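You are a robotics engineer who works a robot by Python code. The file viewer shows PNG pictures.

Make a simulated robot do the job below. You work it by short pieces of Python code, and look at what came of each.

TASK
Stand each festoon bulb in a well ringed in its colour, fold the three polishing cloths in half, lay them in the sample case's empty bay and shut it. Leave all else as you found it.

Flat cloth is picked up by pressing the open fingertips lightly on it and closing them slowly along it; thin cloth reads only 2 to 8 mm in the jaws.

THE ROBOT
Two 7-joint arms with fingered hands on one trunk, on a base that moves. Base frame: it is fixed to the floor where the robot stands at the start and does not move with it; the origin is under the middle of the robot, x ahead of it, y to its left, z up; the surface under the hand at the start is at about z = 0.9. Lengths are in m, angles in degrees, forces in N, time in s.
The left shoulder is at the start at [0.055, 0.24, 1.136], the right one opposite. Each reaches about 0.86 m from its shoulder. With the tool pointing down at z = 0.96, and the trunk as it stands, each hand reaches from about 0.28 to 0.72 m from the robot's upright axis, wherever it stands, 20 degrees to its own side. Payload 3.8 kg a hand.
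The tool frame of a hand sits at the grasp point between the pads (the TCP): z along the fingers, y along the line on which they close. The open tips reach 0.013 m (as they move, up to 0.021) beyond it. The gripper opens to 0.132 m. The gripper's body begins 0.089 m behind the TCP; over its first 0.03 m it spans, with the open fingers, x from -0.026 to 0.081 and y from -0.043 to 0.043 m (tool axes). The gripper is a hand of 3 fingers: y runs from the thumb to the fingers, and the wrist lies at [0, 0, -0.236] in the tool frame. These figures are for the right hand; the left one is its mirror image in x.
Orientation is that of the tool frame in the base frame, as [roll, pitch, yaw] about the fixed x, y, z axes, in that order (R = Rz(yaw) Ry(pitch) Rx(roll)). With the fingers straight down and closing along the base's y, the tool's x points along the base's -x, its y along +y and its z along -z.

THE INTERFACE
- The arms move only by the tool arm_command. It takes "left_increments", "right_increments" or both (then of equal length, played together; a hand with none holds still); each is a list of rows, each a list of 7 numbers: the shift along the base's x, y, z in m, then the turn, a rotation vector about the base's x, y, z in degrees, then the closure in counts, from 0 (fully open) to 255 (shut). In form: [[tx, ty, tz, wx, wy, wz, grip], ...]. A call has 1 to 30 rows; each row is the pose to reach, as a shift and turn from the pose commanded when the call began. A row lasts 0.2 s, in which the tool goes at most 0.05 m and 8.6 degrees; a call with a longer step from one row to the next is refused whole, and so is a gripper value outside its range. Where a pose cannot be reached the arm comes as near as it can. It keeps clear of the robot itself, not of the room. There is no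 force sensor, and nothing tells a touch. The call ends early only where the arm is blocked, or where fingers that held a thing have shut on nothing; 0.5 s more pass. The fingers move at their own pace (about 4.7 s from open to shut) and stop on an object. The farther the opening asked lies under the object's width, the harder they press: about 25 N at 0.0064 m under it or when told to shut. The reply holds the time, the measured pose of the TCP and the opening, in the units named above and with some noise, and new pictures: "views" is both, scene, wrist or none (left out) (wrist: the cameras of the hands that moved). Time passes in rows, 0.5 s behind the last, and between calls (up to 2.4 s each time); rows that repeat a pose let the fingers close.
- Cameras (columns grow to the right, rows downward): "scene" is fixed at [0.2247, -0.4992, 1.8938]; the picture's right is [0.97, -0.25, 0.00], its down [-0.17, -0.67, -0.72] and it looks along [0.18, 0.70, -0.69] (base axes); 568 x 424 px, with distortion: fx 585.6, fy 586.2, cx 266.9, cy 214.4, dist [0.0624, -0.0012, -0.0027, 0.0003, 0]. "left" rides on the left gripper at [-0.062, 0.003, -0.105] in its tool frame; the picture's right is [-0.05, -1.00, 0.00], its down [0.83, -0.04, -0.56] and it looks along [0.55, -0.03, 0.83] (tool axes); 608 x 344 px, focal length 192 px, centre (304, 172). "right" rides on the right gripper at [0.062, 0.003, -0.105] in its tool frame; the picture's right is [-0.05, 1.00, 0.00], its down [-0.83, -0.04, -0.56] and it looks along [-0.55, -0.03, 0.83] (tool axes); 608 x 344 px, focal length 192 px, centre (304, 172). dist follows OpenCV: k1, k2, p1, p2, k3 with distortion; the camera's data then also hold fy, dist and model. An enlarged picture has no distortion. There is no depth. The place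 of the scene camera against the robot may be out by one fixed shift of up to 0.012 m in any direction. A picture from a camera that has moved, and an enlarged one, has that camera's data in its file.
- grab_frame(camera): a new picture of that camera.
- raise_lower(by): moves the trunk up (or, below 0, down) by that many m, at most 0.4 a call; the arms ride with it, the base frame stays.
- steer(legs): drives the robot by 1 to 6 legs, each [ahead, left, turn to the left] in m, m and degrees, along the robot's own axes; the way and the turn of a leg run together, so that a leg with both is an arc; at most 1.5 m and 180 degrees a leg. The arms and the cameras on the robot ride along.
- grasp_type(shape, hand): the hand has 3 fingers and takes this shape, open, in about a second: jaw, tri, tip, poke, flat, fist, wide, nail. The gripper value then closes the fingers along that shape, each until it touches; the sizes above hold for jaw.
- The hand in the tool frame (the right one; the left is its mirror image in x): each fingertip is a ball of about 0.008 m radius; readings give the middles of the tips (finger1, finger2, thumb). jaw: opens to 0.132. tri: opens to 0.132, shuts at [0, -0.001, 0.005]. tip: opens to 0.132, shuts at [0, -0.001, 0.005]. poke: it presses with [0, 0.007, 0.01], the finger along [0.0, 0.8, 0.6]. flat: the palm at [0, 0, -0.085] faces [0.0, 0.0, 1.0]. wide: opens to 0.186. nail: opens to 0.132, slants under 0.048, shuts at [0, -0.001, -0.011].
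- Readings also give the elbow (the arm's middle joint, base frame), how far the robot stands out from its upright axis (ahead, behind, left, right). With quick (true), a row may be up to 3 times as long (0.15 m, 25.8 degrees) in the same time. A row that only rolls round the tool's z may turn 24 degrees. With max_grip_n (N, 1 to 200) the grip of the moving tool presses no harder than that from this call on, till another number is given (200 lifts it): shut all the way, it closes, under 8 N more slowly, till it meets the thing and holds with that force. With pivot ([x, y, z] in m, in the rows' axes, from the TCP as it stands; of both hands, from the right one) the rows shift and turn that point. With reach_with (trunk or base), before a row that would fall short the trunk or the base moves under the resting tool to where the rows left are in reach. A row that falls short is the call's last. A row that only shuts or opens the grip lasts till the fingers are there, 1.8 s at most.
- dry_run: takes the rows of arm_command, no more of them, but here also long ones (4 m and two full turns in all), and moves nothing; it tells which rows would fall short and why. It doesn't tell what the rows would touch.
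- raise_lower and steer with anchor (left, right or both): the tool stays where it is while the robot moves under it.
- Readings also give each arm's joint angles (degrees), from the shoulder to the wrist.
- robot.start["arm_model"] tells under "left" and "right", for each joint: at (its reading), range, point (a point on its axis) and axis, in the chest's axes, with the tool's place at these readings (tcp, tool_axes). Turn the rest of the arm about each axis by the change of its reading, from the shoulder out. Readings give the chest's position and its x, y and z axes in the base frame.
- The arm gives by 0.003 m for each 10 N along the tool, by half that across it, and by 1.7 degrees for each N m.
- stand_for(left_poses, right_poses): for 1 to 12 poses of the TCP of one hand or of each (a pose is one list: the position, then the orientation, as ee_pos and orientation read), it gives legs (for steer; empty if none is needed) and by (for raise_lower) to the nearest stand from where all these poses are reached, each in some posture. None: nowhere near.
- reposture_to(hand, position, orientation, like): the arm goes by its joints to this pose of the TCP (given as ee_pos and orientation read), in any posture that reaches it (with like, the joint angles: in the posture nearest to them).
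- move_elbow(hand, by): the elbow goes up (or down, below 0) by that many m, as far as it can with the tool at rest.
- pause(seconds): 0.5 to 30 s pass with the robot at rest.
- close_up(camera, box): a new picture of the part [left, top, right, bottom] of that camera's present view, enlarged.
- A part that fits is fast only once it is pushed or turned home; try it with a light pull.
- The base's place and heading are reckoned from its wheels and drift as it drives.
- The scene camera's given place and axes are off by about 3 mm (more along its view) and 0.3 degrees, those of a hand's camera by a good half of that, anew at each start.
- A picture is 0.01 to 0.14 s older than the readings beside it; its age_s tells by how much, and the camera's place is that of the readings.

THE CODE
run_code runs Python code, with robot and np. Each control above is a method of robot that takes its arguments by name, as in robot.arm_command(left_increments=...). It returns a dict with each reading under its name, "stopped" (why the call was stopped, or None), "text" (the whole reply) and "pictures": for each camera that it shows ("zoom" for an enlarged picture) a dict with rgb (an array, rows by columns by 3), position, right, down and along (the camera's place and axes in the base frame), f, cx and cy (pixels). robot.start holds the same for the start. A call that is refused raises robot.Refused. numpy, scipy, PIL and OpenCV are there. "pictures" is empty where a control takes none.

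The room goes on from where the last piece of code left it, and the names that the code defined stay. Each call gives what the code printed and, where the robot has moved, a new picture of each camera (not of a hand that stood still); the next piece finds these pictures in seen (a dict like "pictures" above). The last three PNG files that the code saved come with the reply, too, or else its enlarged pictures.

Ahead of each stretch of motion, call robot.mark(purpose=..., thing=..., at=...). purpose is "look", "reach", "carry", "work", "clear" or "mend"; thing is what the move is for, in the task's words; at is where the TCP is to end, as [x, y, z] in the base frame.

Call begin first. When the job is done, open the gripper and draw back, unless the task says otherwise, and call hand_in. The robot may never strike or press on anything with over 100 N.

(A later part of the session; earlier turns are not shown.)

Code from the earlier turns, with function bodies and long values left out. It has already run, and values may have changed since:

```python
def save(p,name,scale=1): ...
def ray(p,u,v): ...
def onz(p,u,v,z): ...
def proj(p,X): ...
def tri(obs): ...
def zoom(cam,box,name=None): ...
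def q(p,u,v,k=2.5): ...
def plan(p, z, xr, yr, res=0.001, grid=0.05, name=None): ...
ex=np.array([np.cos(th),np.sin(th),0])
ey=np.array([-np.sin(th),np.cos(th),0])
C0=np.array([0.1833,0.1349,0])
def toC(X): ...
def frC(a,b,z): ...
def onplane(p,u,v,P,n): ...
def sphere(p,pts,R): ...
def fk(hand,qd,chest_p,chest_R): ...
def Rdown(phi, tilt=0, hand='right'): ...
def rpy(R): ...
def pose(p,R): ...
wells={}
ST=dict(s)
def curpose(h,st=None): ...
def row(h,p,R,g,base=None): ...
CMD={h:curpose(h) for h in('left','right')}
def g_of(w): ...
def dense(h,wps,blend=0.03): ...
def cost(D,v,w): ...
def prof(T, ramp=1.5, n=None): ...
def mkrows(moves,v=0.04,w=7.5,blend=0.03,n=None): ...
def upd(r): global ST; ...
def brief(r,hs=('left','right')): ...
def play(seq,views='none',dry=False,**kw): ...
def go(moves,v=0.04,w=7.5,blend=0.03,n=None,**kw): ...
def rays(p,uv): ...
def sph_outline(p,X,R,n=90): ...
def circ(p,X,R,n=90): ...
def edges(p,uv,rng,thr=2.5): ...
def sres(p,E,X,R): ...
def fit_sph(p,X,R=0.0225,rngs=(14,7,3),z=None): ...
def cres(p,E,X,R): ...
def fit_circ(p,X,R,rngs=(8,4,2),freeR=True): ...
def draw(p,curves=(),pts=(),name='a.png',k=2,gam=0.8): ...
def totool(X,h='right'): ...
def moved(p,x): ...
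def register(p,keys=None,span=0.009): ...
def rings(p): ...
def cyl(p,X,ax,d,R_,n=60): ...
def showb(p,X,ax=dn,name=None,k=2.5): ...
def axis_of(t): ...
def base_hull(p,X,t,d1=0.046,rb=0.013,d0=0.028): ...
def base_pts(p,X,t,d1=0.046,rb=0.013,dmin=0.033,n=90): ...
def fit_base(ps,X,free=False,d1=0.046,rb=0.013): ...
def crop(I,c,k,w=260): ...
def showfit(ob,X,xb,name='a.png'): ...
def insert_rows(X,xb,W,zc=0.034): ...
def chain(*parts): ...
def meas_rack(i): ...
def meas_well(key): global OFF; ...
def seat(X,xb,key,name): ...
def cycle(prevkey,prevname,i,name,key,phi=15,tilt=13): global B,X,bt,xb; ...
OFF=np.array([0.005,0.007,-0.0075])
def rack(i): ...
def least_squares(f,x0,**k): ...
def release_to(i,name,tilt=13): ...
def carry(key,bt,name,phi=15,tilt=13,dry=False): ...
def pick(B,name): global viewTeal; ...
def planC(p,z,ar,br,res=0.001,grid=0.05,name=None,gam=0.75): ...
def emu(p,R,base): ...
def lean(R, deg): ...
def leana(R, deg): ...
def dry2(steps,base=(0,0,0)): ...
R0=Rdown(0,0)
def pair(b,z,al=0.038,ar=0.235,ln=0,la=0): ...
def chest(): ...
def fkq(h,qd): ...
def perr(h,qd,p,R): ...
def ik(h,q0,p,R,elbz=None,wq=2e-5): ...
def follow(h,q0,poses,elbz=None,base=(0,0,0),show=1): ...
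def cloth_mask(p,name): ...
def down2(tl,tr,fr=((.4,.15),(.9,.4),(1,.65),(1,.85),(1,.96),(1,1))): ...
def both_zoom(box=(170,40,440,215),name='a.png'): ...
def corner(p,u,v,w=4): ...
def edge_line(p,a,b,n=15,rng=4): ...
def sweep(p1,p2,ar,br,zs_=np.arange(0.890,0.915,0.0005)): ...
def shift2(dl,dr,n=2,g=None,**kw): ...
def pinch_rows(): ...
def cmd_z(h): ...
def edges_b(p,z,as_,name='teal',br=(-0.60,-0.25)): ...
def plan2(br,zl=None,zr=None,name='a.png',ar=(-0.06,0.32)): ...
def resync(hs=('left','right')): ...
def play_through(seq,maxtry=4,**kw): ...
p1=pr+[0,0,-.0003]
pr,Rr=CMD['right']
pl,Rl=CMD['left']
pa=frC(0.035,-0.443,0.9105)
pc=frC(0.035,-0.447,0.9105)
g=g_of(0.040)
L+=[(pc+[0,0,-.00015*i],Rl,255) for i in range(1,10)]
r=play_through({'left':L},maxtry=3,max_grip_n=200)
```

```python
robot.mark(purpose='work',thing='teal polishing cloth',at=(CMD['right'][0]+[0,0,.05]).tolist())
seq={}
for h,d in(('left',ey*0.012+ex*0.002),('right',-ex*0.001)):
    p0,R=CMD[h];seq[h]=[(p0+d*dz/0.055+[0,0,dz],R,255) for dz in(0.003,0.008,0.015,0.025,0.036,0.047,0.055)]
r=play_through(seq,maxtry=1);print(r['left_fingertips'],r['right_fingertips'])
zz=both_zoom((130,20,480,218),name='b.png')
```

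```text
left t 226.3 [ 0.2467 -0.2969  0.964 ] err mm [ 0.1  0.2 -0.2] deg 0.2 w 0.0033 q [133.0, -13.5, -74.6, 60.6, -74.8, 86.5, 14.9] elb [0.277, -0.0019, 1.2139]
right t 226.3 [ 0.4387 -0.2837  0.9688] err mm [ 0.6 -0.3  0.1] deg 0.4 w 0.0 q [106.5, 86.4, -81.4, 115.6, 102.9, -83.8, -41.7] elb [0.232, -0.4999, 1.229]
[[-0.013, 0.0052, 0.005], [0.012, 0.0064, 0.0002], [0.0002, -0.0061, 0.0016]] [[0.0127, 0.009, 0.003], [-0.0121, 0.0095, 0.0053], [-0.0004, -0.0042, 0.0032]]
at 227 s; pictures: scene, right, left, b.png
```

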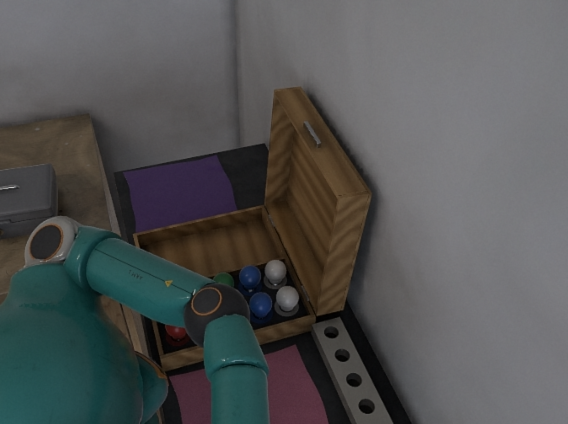

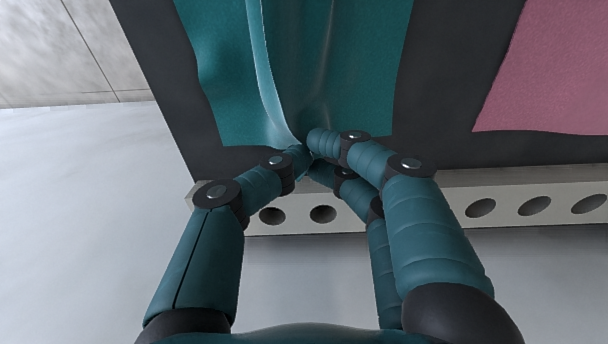

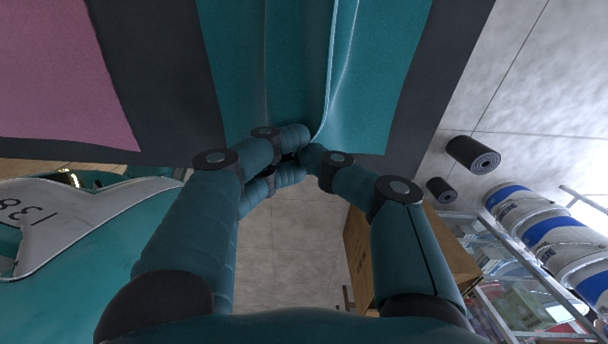

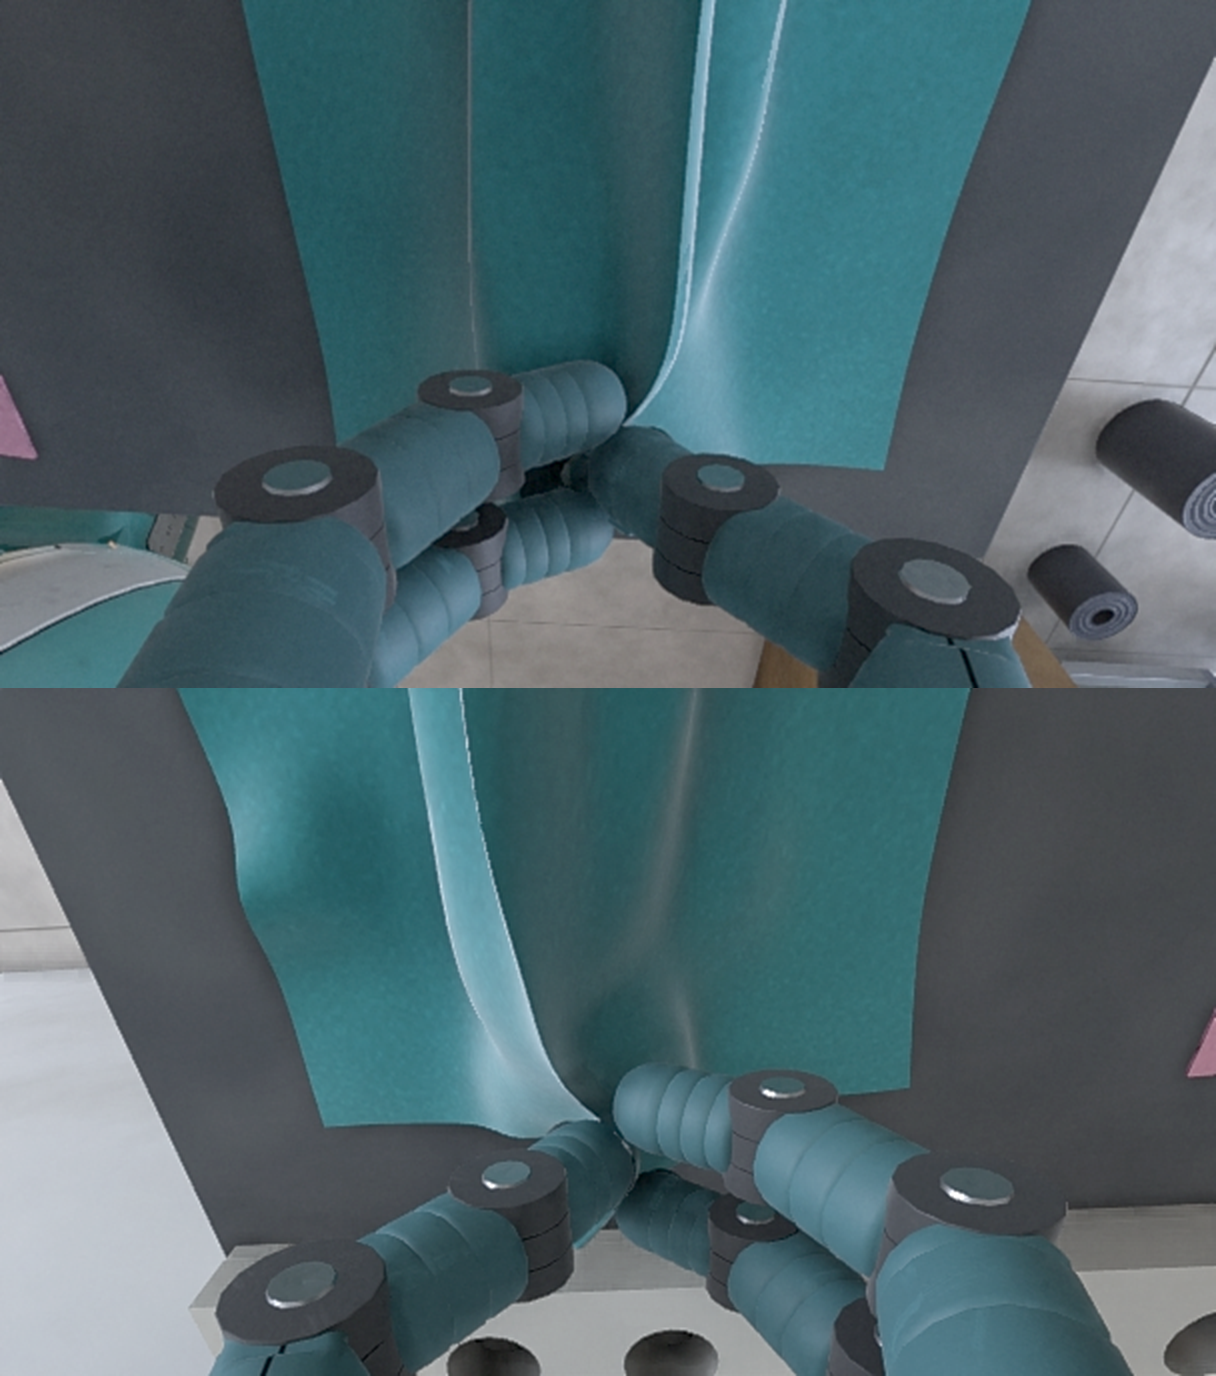

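```python
seq={}
for h,d in(('left',ey*0.002-ex*0.001),('right',ex*0.001)):
    p0,R=CMD[h];seq[h]=[(p0+d*dz/0.04+[0,0,dz],R,255) for dz in(0.006,0.018,0.031,0.04)]
r=play_through(seq,maxtry=1);print(r['left_fingertips'],r['right_fingertips'])
zz=both_zoom((130,0,480,198),name='b.png');fl,fr_=plan2((-0.60,-0.25));print(toC(CMD['left'][0]),toC(CMD['right'][0]))
```

```text
left t 230.3 [ 0.2452 -0.2948  1.0039] err mm [-0.3  0.3 -0.3] deg 0.3 w 0.0022 q [136.2, -12.0, -71.3, 59.7, -72.7, 89.8, 14.2] elb [0.2731, 0.0002, 1.2361]
right t 230.3 [ 0.4393 -0.2837  1.0089] err mm [ 0.2 -0.4  0.2] deg 0.5 w 0.0 q [110.6, 86.7, -80.3, 113.6, 106.6, -88.3, -42.7] elb [0.228, -0.4978, 1.2442]
[[-0.0123, 0.0047, 0.0064], [0.0127, 0.0061, 0.0012], [-0.0006, -0.0055, 0.0021]] [[0.0127, 0.009, 0.003], [-0.0121, 0.0095, 0.0053], [-0.0004, -0.0042, 0.0032]]
[ 0.036   -0.433    1.00415] [ 0.23    -0.433    1.00865]
at 232 s; pictures: scene, right, left, b.png, a.png
```

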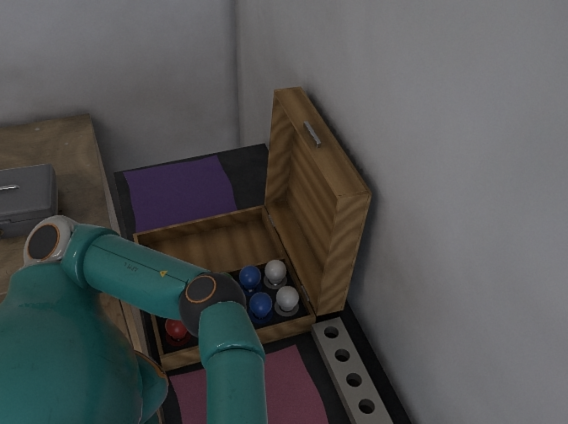

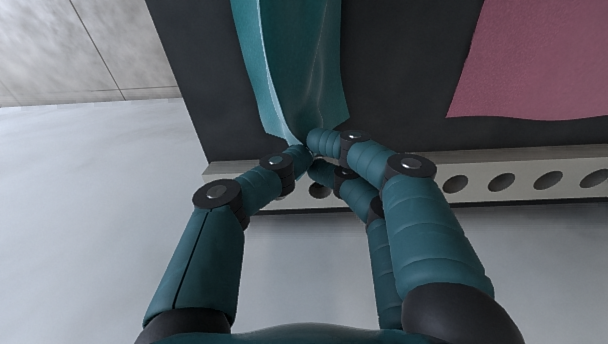

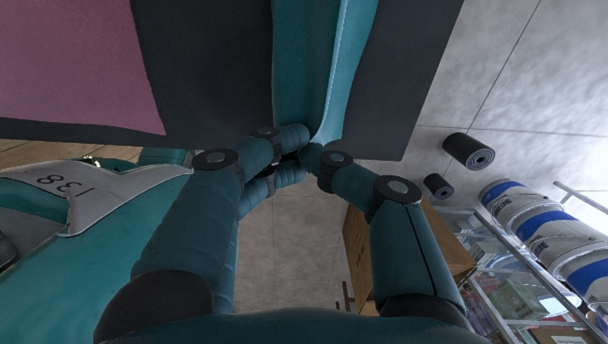

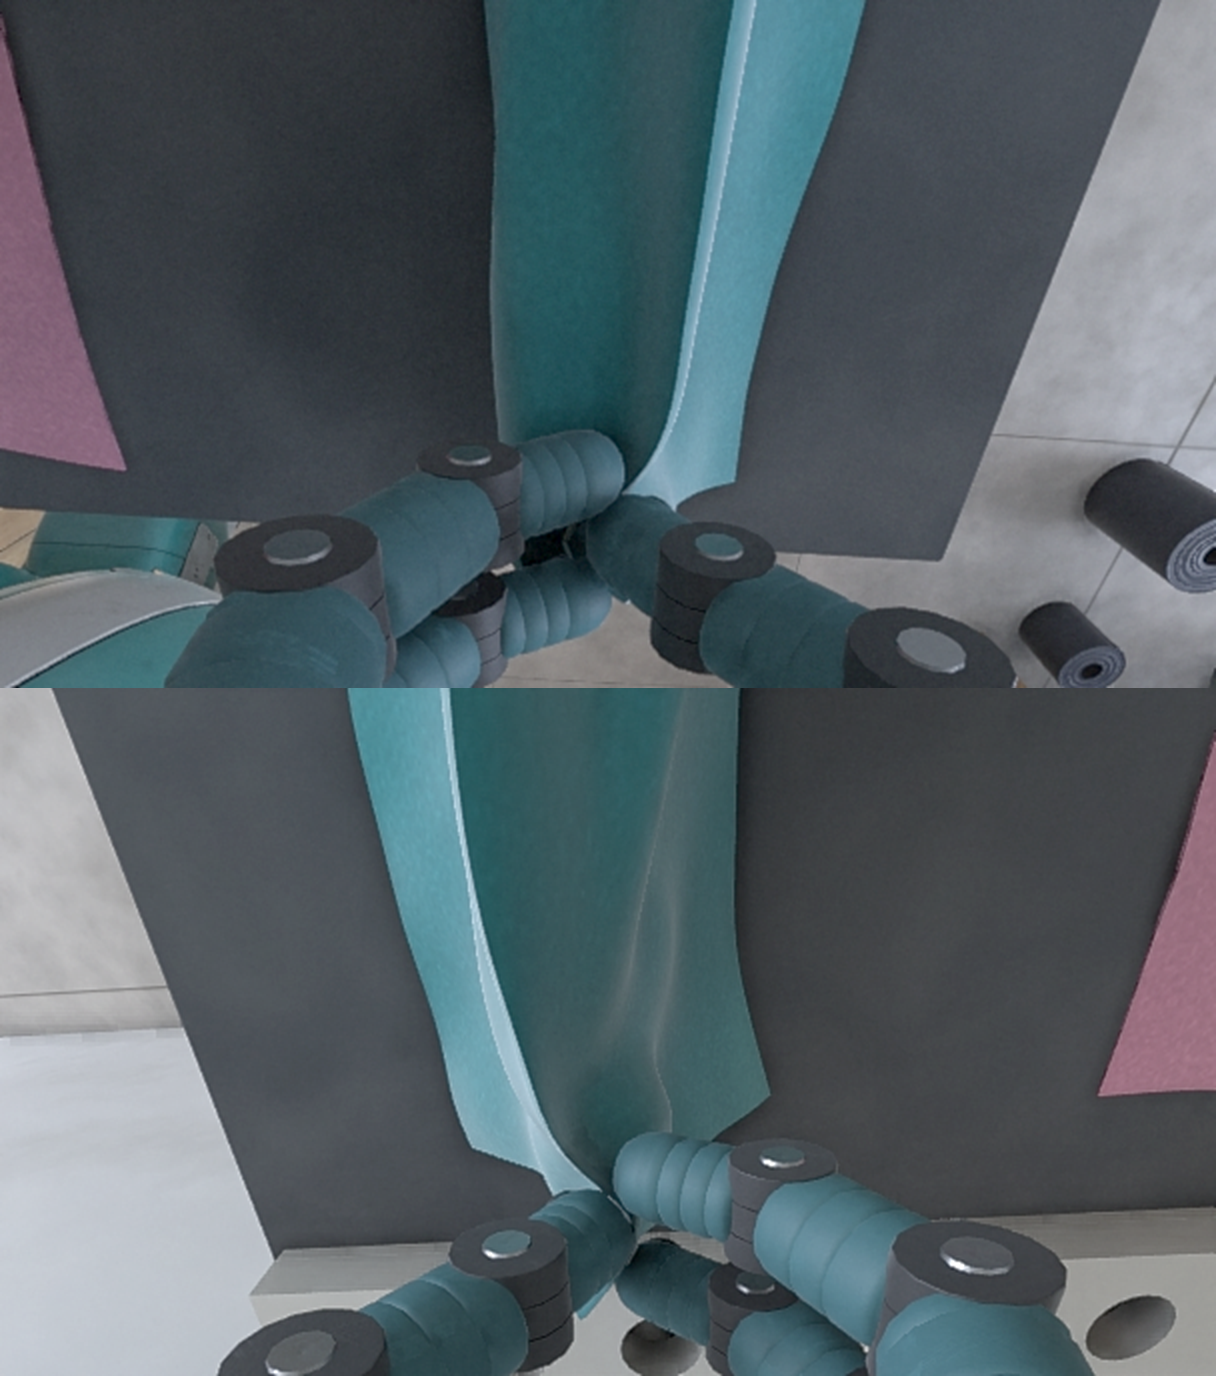

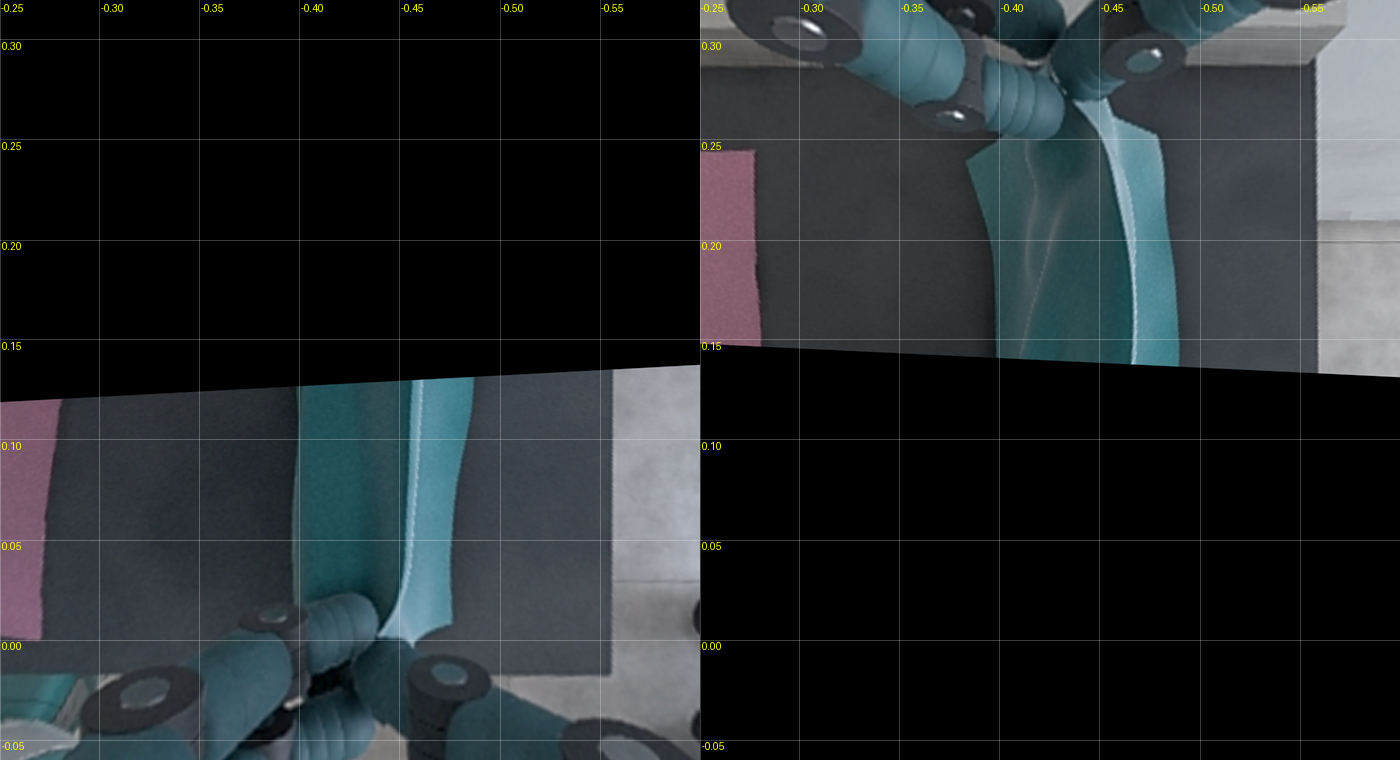

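```python
AL,AR=0.046,0.240
def layarc(al=AL,ar=AR,zend=0.925,bend=0.202,ln0=26,ln1=10):
    pts=[(0.36,1.05,ln0),(0.325,1.042,ln0-2),(0.285,1.025,ln0-6),(0.25,0.997,ln0-10),(0.222,0.962,ln1+2),(bend,zend,ln1)]
    return [pair(b,z,al,ar,ln=l) for b,z,l in pts]
def lidclear(h,out):
    # least distance of forearm/upper-arm axis to the lid's rim lines
    rim=[frC(0.313+0.05*t,b,0.94+t) for b in(0,0.3395) for t in np.linspace(0,0.31,32)]+[frC(0.329,b,1.25) for b in np.linspace(0,0.34,35)]
    rim=np.array(rim);m=9
    for qq,P,e in out:
        for A,B_ in((P[1],P[3]),(P[3],P[5])):
            S=A+(B_-A)*np.linspace(0,1,20)[:,None];m=min(m,np.linalg.norm(S[:,None]-rim[None],axis=2).min())
    return round(m,3)
for S2 in[(-0.04,0.03,30),(-0.05,0.05,30),(-0.04,0.04,35)]:
    steps=[pair(-0.30,1.10),pair(-0.2,1.135)]
    pre=[{h:(st[h][0],st[h][1]) for h in st} for st in steps]
    post=[pair(0.15,1.135,AL,AR,ln=10),pair(0.34,1.12,AL,AR,ln=30)]+layarc()+[pair(0.2,1.03,AL,AR,ln=8),pair(-0.142,1.02,0.033,0.230),pair(-0.142,0.912,0.033,0.230)]
    a={h+'_increments':[row(h,*st[h],255,base=CMD[h]) for st in pre]+[row(h,*emu(*st[h],S2),255,base=CMD[h]) for st in post] for h in('left','right')}
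    print(S2,robot.dry_run(**a)['text'].split('left fingertips')[0])
    for h in('right','left'):
        o=follow(h,ST[h+'_joint angles'],[st[h] for st in pre],show=0)
        o=follow(h,o[-1][0],[st[h] for st in post],base=S2,show=(1 if S2[1]==0.03 else 0));print(h,'lid',lidclear(h,o))
```

```text
(-0.04, 0.03, 30) every row is in reach

r 0 [0.41 0.3  1.14] [131.  42. -81.  73. 115. -90.  -2.] elb [ 0.4  -0.03  1.31] err 0.0
r 1 [0.4  0.49 1.12] [129.  16. -78.  37. 113. -72. -13.] elb [0.33 0.09 1.26] err 0.0
r 2 [0.4  0.51 1.05] [125.   3. -80.  19. 112. -73. -21.] elb [0.29 0.13 1.22] err 0.0
r 3 [0.4  0.47 1.04] [124.  16. -82.  44. 110. -70. -10.] elb [0.35 0.09 1.23] err 0.0
r 4 [0.41 0.43 1.02] [123.  23. -84.  56. 109. -71.  -5.] elb [0.37 0.06 1.24] err 0.0
r 5 [0.41 0.4  1.  ] [121.  27. -86.  65. 108. -71.  -2.] elb [0.39 0.04 1.23] err 0.0
r 6 [0.41 0.37 0.96] [119.  29. -89.  70. 107. -71.  -0.] elb [0.4  0.02 1.22] err 0.0
r 7 [0.41 0.35 0.92] [117.  31. -91.  74. 105. -69.   1.] elb [0.41 0.02 1.21] err 0.0
r 8 [0.41 0.35 1.03] [125.  32. -87.  68. 112. -81.  -2.] elb [0.39 0.02 1.26] err 0.0
r 9 [0.42 0.01 1.02] [123.  88. -90. 125. 111. -85.  -3.] elb [ 0.39 -0.29  1.27] err 0.0
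r 10 [0.42 0.01 0.91] [111.  85. -96. 128.  97. -72.   1.] elb [ 0.41 -0.28  1.24] err 0.0
right lid 0.089
l 0 [0.22 0.29 1.14] [121.  51. -55. 114. -64. 115. -21.] elb [0.09 0.5  1.27] err 0.0
l 1 [0.21 0.48 1.12] [126.  73. -77. 118. -84. 115. -48.] elb [-0.02  0.55  1.29] err 0.0
l 2 [0.21 0.5  1.05] [117.  76. -80. 121. -89. 106. -49.] elb [-0.03  0.56  1.26] err 0.0
l 3 [0.21 0.46 1.04] [118.  73. -79. 123. -86. 105. -43.] elb [-0.01  0.56  1.26] err 0.0
l 4 [0.21 0.42 1.02] [117.  69. -78. 125. -83. 102. -37.] elb [0.   0.55 1.26] err 0.0
l 5 [0.21 0.39 1.  ] [115.  66. -78. 126. -83.  98. -32.] elb [0.02 0.55 1.24] err 0.0
l 6 [0.22 0.36 0.96] [111.  63. -79. 128. -85.  93. -28.] elb [0.04 0.55 1.23] err 0.0
l 7 [0.22 0.34 0.92] [107.  59. -81. 128. -89.  90. -24.] elb [0.05 0.54 1.2 ] err 0.0
l 8 [0.22 0.34 1.03] [117.  64. -72. 124. -73.  97. -30.] elb [0.03 0.54 1.26] err 0.0
l 9 [ 0.22 -0.    1.02] [133.  11. -71. 103. -69.  84.   3.] elb [0.2  0.29 1.28] err 0.0
l 10 [ 0.22 -0.    0.91] [125.   6. -83. 105. -81.  75.   7.] elb [0.21 0.29 1.22] err 0.0
left lid 0.283
(-0.05, 0.05, 30) every row is in reach

right lid 0.089
left lid 0.283
(-0.04, 0.04, 35) every row is in reach

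right lid 0.084
left lid 0.283
at 236 s; pictures: scene
```

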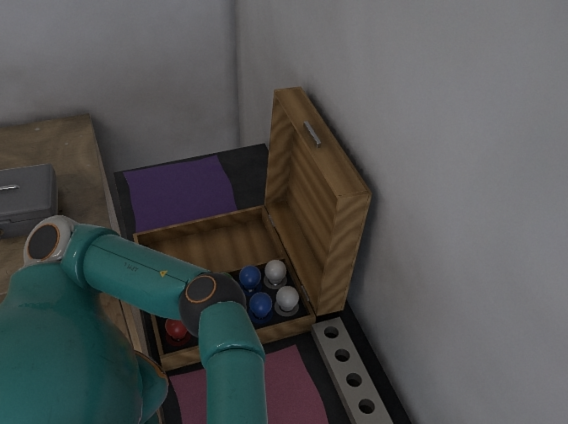

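```python
DZL=-0.0045
def pairw(b,z,al,ar,ln=0.5,g=255,dzl=None):
    R=lean(R0,ln);return {'left':(frC(al,b,z+(DZL if dzl is None else dzl)),R,g),'right':(frC(ar,b,z),R,g)}
def path2(steps,**kw): return mkrows({h:[st[h] for st in steps] for h in('left','right')},**kw)
robot.mark(purpose='carry',thing='teal polishing cloth',at=frC(0.24,0.2,0.925).tolist())
seq=path2([pairw(-0.42,1.07,0.036,0.230),pairw(-0.17,1.135,0.046,0.240)],v=0.028,blend=0.04)
print(max(abs(np.linalg.norm(a[0]-b[0])-0.194) for a,b in zip(seq['left'],seq['right'])))
r=play_through(seq,maxtry=1);print(r['left_fingertips'],r['right_fingertips'],r['stands out'])
zz=both_zoom((130,0,480,198),name='b.png')
```

```text
5.218370325033028e-05
left t 238.8 [ 0.2395 -0.032   1.13  ] err mm [-0.  -0.  -0.5] deg 0.3 w 0.0022 q [130.4, 34.3, -55.5, 115.5, -57.0, 99.2, 31.0] elb [0.35, 0.2371, 1.305]
right t 238.8 [ 0.4336 -0.02    1.1348] err mm [ 0.4  0.2 -0.2] deg 0.3 w 0.0 q [132.1, 46.5, -76.1, 91.1, 118.3, -97.8, -17.2] elb [0.3383, -0.3001, 1.314]
[[-0.0123, 0.0047, 0.0064], [0.0127, 0.0061, 0.0012], [-0.0006, -0.0055, 0.0021]] [[0.0127, 0.009, 0.003], [-0.0121, 0.0095, 0.0053], [-0.0004, -0.0042, 0.0032]] [0.48, 0.28, 0.31, 0.36]
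at 239 s; pictures: scene, right, left, b.png
```

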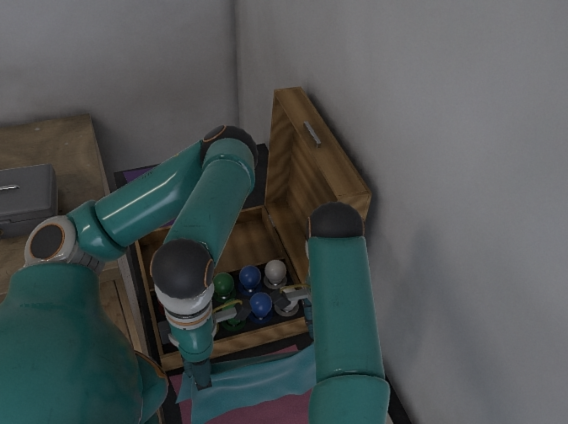

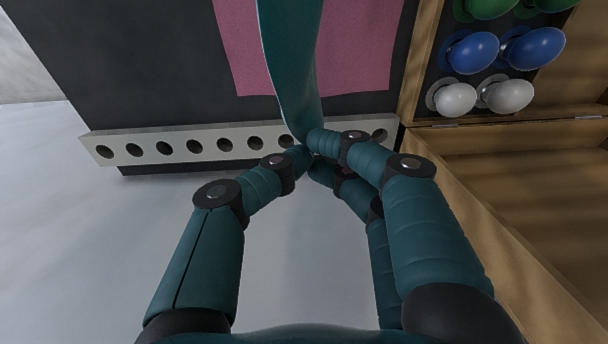

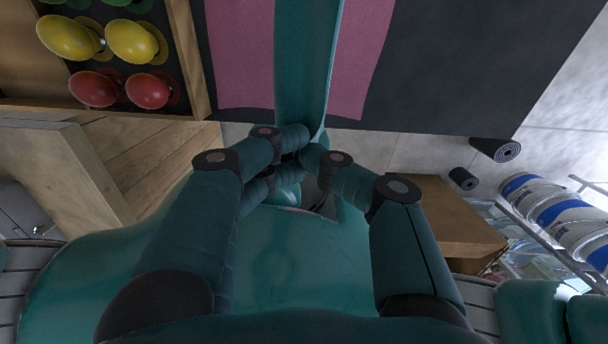

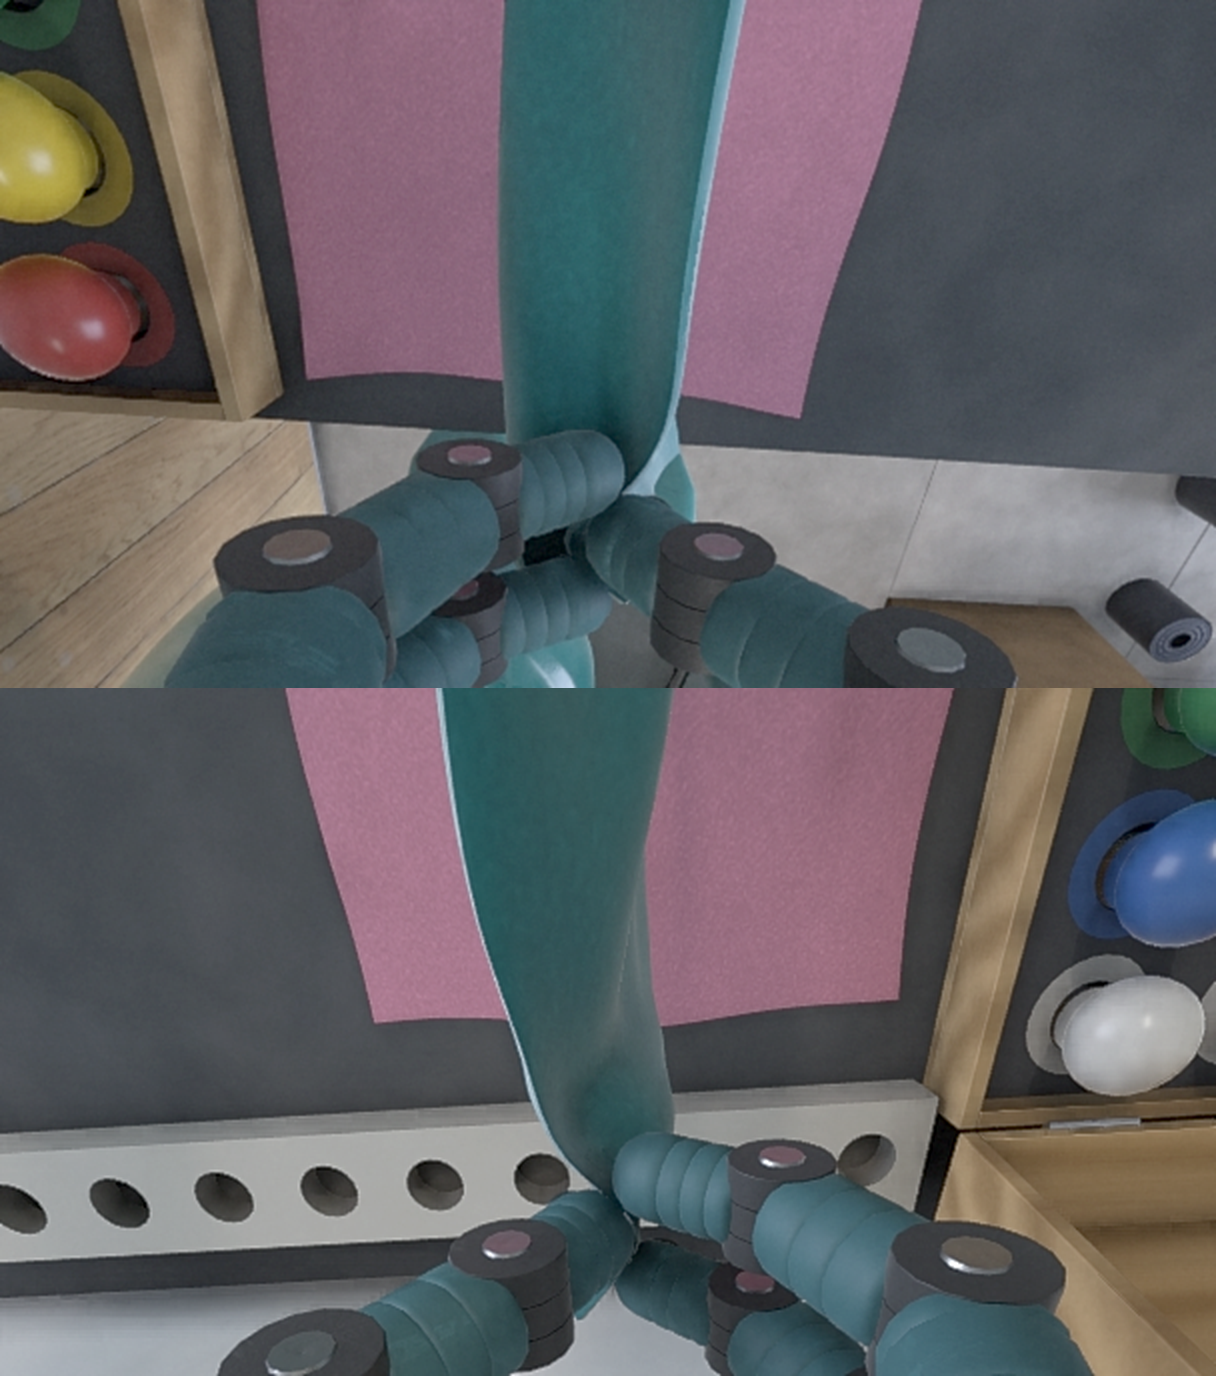

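```python
zs=zoom('scene',[160,320,340,424]);draw(zs,name='a.png',k=2,gam=.6)
za=zoom('left',[60,90,420,300]);draw(za,name='b.png',k=2,gam=.7)
zb=zoom('left',[380,100,608,300]);draw(zb,name='c.png',k=2,gam=.7)
hl=seen['left']
print('carton',[onz(hl,u,v,z).round(2).tolist() for u,v,z in[(386,172,0),(440,176,0),(478,262,0.7),(512,245,0.7)]])
print('cabinet floor corner',onz(hl,220,122,0).round(2),onz(hl,224,148,0).round(2))
pinkL,pinkR=seen['left'],seen['right']
```

```text
carton [[-0.44, -0.74, 0.0], [-0.42, -1.16, 0.0], [-0.46, -0.95, 0.7], [-0.32, -1.02, 0.7]]
cabinet floor corner [-0.19  0.49  0.  ] [-0.38  0.48 -0.  ]
at 243 s; pictures: a.png, b.png, c.png
```

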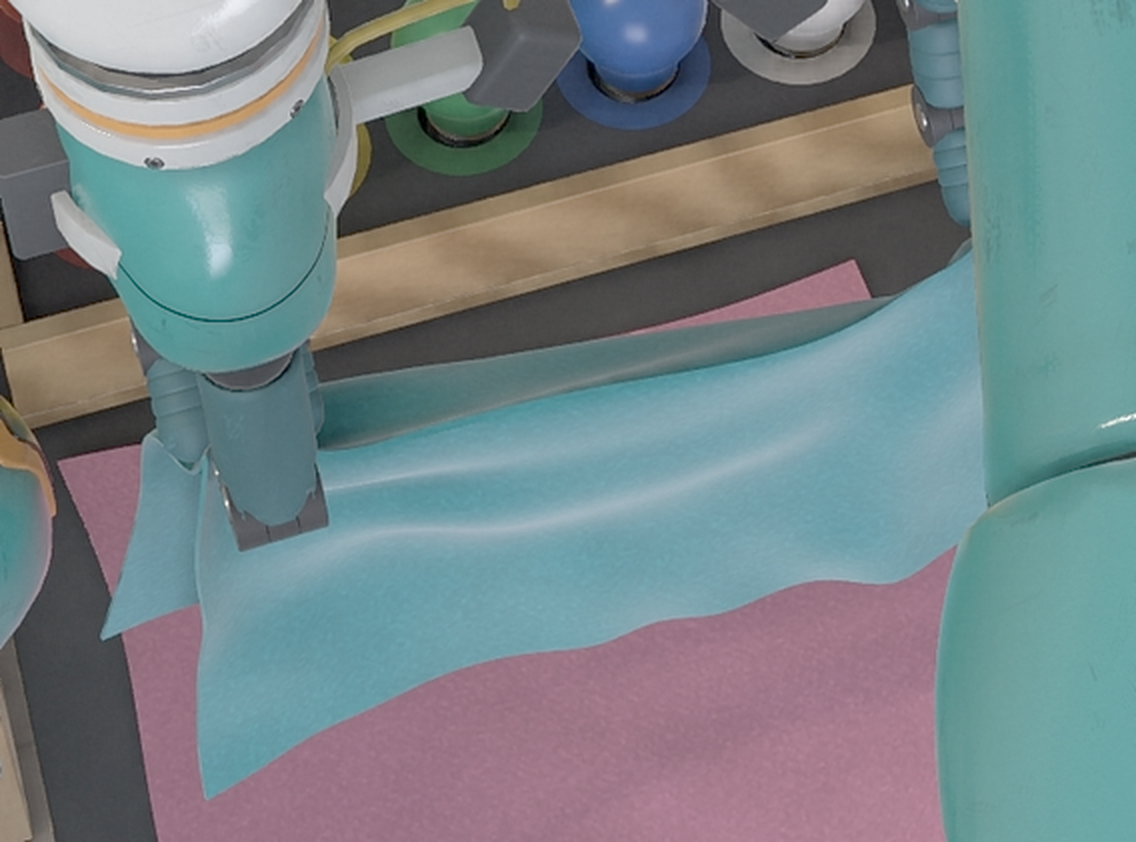

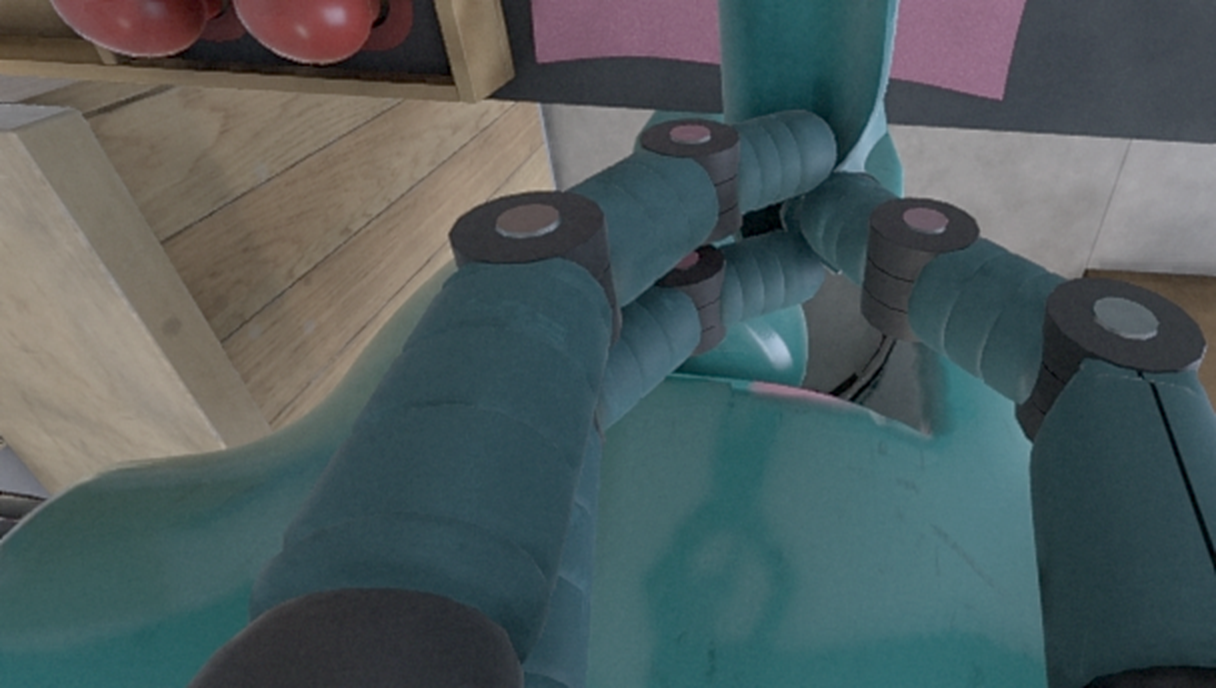

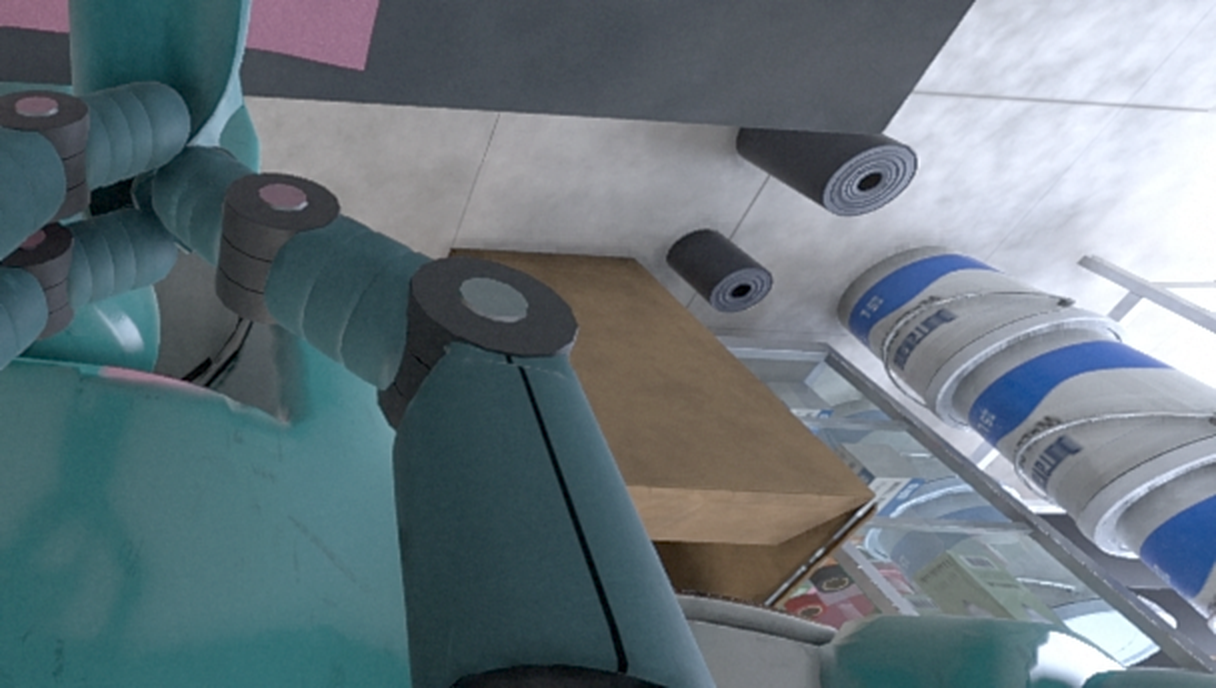

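```python
for uv in[(207,797),(480,661),(700,615),(890,583),(103,638),(560,400)]:
    print([toC(onplane(zs,uv[0]/2,uv[1]/2,C0+b*ey,ey))[[0,2]].round(3).tolist() for b in(-0.19,-0.17,-0.15)])
def base_pose(r=None): return np.array((r or ST)['robot x, y, heading'],float)
def steer_to(x,y,hd,**kw):
    b0=base_pose();dth=hd-b0[2];a=np.radians(b0[2]+dth/2);d=np.array([x,y])-b0[:2]
    leg=[float(np.cos(a)*d[0]+np.sin(a)*d[1]),float(-np.sin(a)*d[0]+np.cos(a)*d[1]),float(dth)]
    r=robot.steer(legs=[leg],**kw);upd(r);resync();print(leg,'->',r['robot x, y, heading'],r['stands out'],r.get('stopped'));brief(r);return r
robot.mark(purpose='carry',thing='teal polishing cloth',at=frC(0.24,0.2,0.925).tolist())
r=steer_to(-0.048,0.05,33);print(r['pictures']['scene']['position'],r['left_fingertips'],r['right_fingertips'],r['left_orientation'],r['right_orientation'])
```

```text
[[0.024, 1.006], [0.025, 0.966], [0.026, 0.926]]
[[0.096, 1.033], [0.1, 0.994], [0.105, 0.955]]
[[0.154, 1.023], [0.161, 0.984], [0.168, 0.945]]
[[0.206, 1.01], [0.215, 0.97], [0.224, 0.93]]
[[0.008, 1.096], [0.008, 1.06], [0.008, 1.024]]
[[0.119, 1.142], [0.125, 1.108], [0.13, 1.074]]
[-0.028931510593924528, 0.060572169308632434, 33.1] -> [-0.0456, 0.0494, 32.7] [0.48, 0.28, 0.31, 0.36] None
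left t 245.2 [0.1747 0.1514 1.1302] err mm [0. 0. 0.] deg 0.0 w 0.002 q [130.5, 34.2, -55.6, 115.4, -57.0, 99.3, 30.9] elb [0.1222, 0.437, 1.3049]
right t 245.2 [0.3311 0.2669 1.135 ] err mm [0. 0. 0.] deg 0.0 w 0.0 q [132.0, 46.6, -76.1, 91.2, 118.2, -97.8, -17.2] elb [0.403, -0.0202, 1.3142]
[ 0.2247 -0.4992  1.8938] [[-0.0123, 0.0047, 0.0064], [0.0121, 0.0052, 0.0016], [-0.0006, -0.0055, 0.0021]] [[0.0127, 0.009, 0.003], [-0.0119, 0.0088, 0.0055], [0.0005, -0.0036, 0.0037]] [179.5, 0.1, -143.4] [179.5, 0.2, -143.7]
at 245 s; pictures: scene, right, left
```

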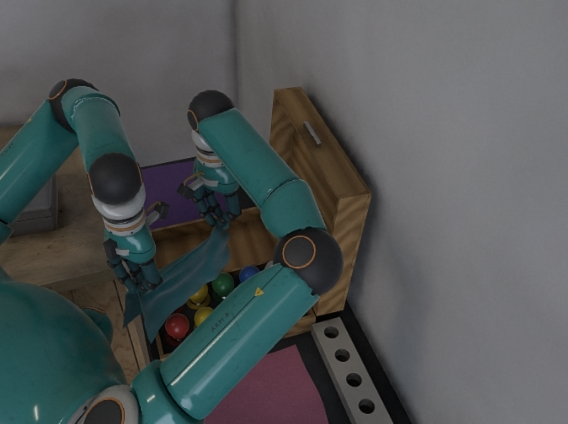

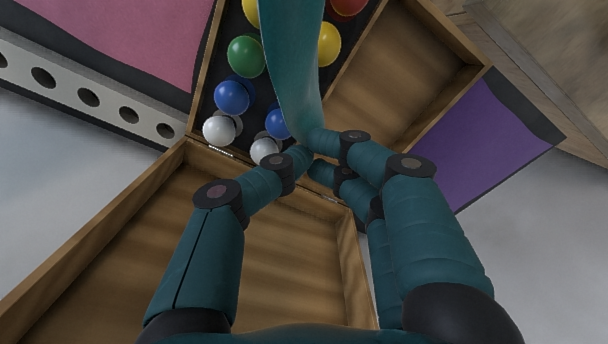

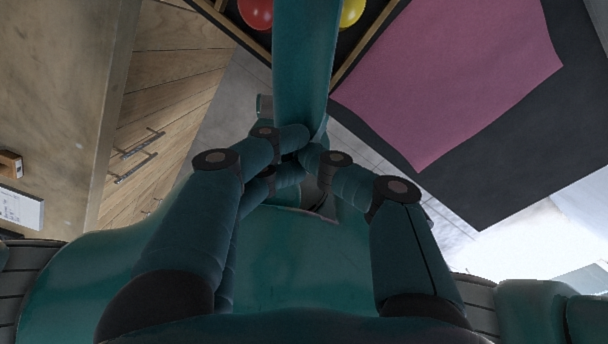

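```python
RIMZ=0.9385
def rim_lines():
    L=[]
    for a0,b0,a1,b1 in[(0,0,0,.3395),(0,0,.3095,0),(0,.3395,.3095,.3395),(.008,.1685,.3015,.1685),(.008,.3315,.3015,.3315),(.008,.1605,.3015,.1605),(.008,.008,.3015,.008),(.3095,0,.3095,.3395),(.008,.008,.008,.3315)]:
        t=np.linspace(0,1,60)[:,None];L.append(frC(a0,b0,RIMZ)*(1-t)+frC(a1,b1,RIMZ)*t)
    return L
def showcase(p,name=None,k=2,extra=()):
    cv=[]
    for l in rim_lines():
        m=(l-p['position'])@p['along']>0.02;cv.append(proj(p,l[m])) if m.any() else None
    return draw(p,cv+[sph_outline(p,W+[0,0,.032],.0225,40) for W in wells.values()]+list(extra),name=name,k=k,gam=.7)
zr=zoom('right',[160,0,540,215])
for uv,ab in[((491,67),(0,.3395)),((187,137),(.3095,0)),((353,206),(.3095,.3395))]:
    print(ab,toC(onz(seen['right'],*uv,RIMZ+0.0075)).round(4))
showcase(moved(zr,np.r_[OFF,0,0,0]),'a.png',2.5);showcase(seen['left'],'b.png',2.5);showcase(zoom('scene',[100,160,340,390]),'c.png',2.5);
```

```text
(0, 0.3395) [-4.000e-04  3.261e-01  9.460e-01]
(0.3095, 0) [ 0.3065 -0.0083  0.946 ]
(0.3095, 0.3395) [0.2961 0.3226 0.946 ]
at 249 s; pictures: a.png, b.png, c.png
```

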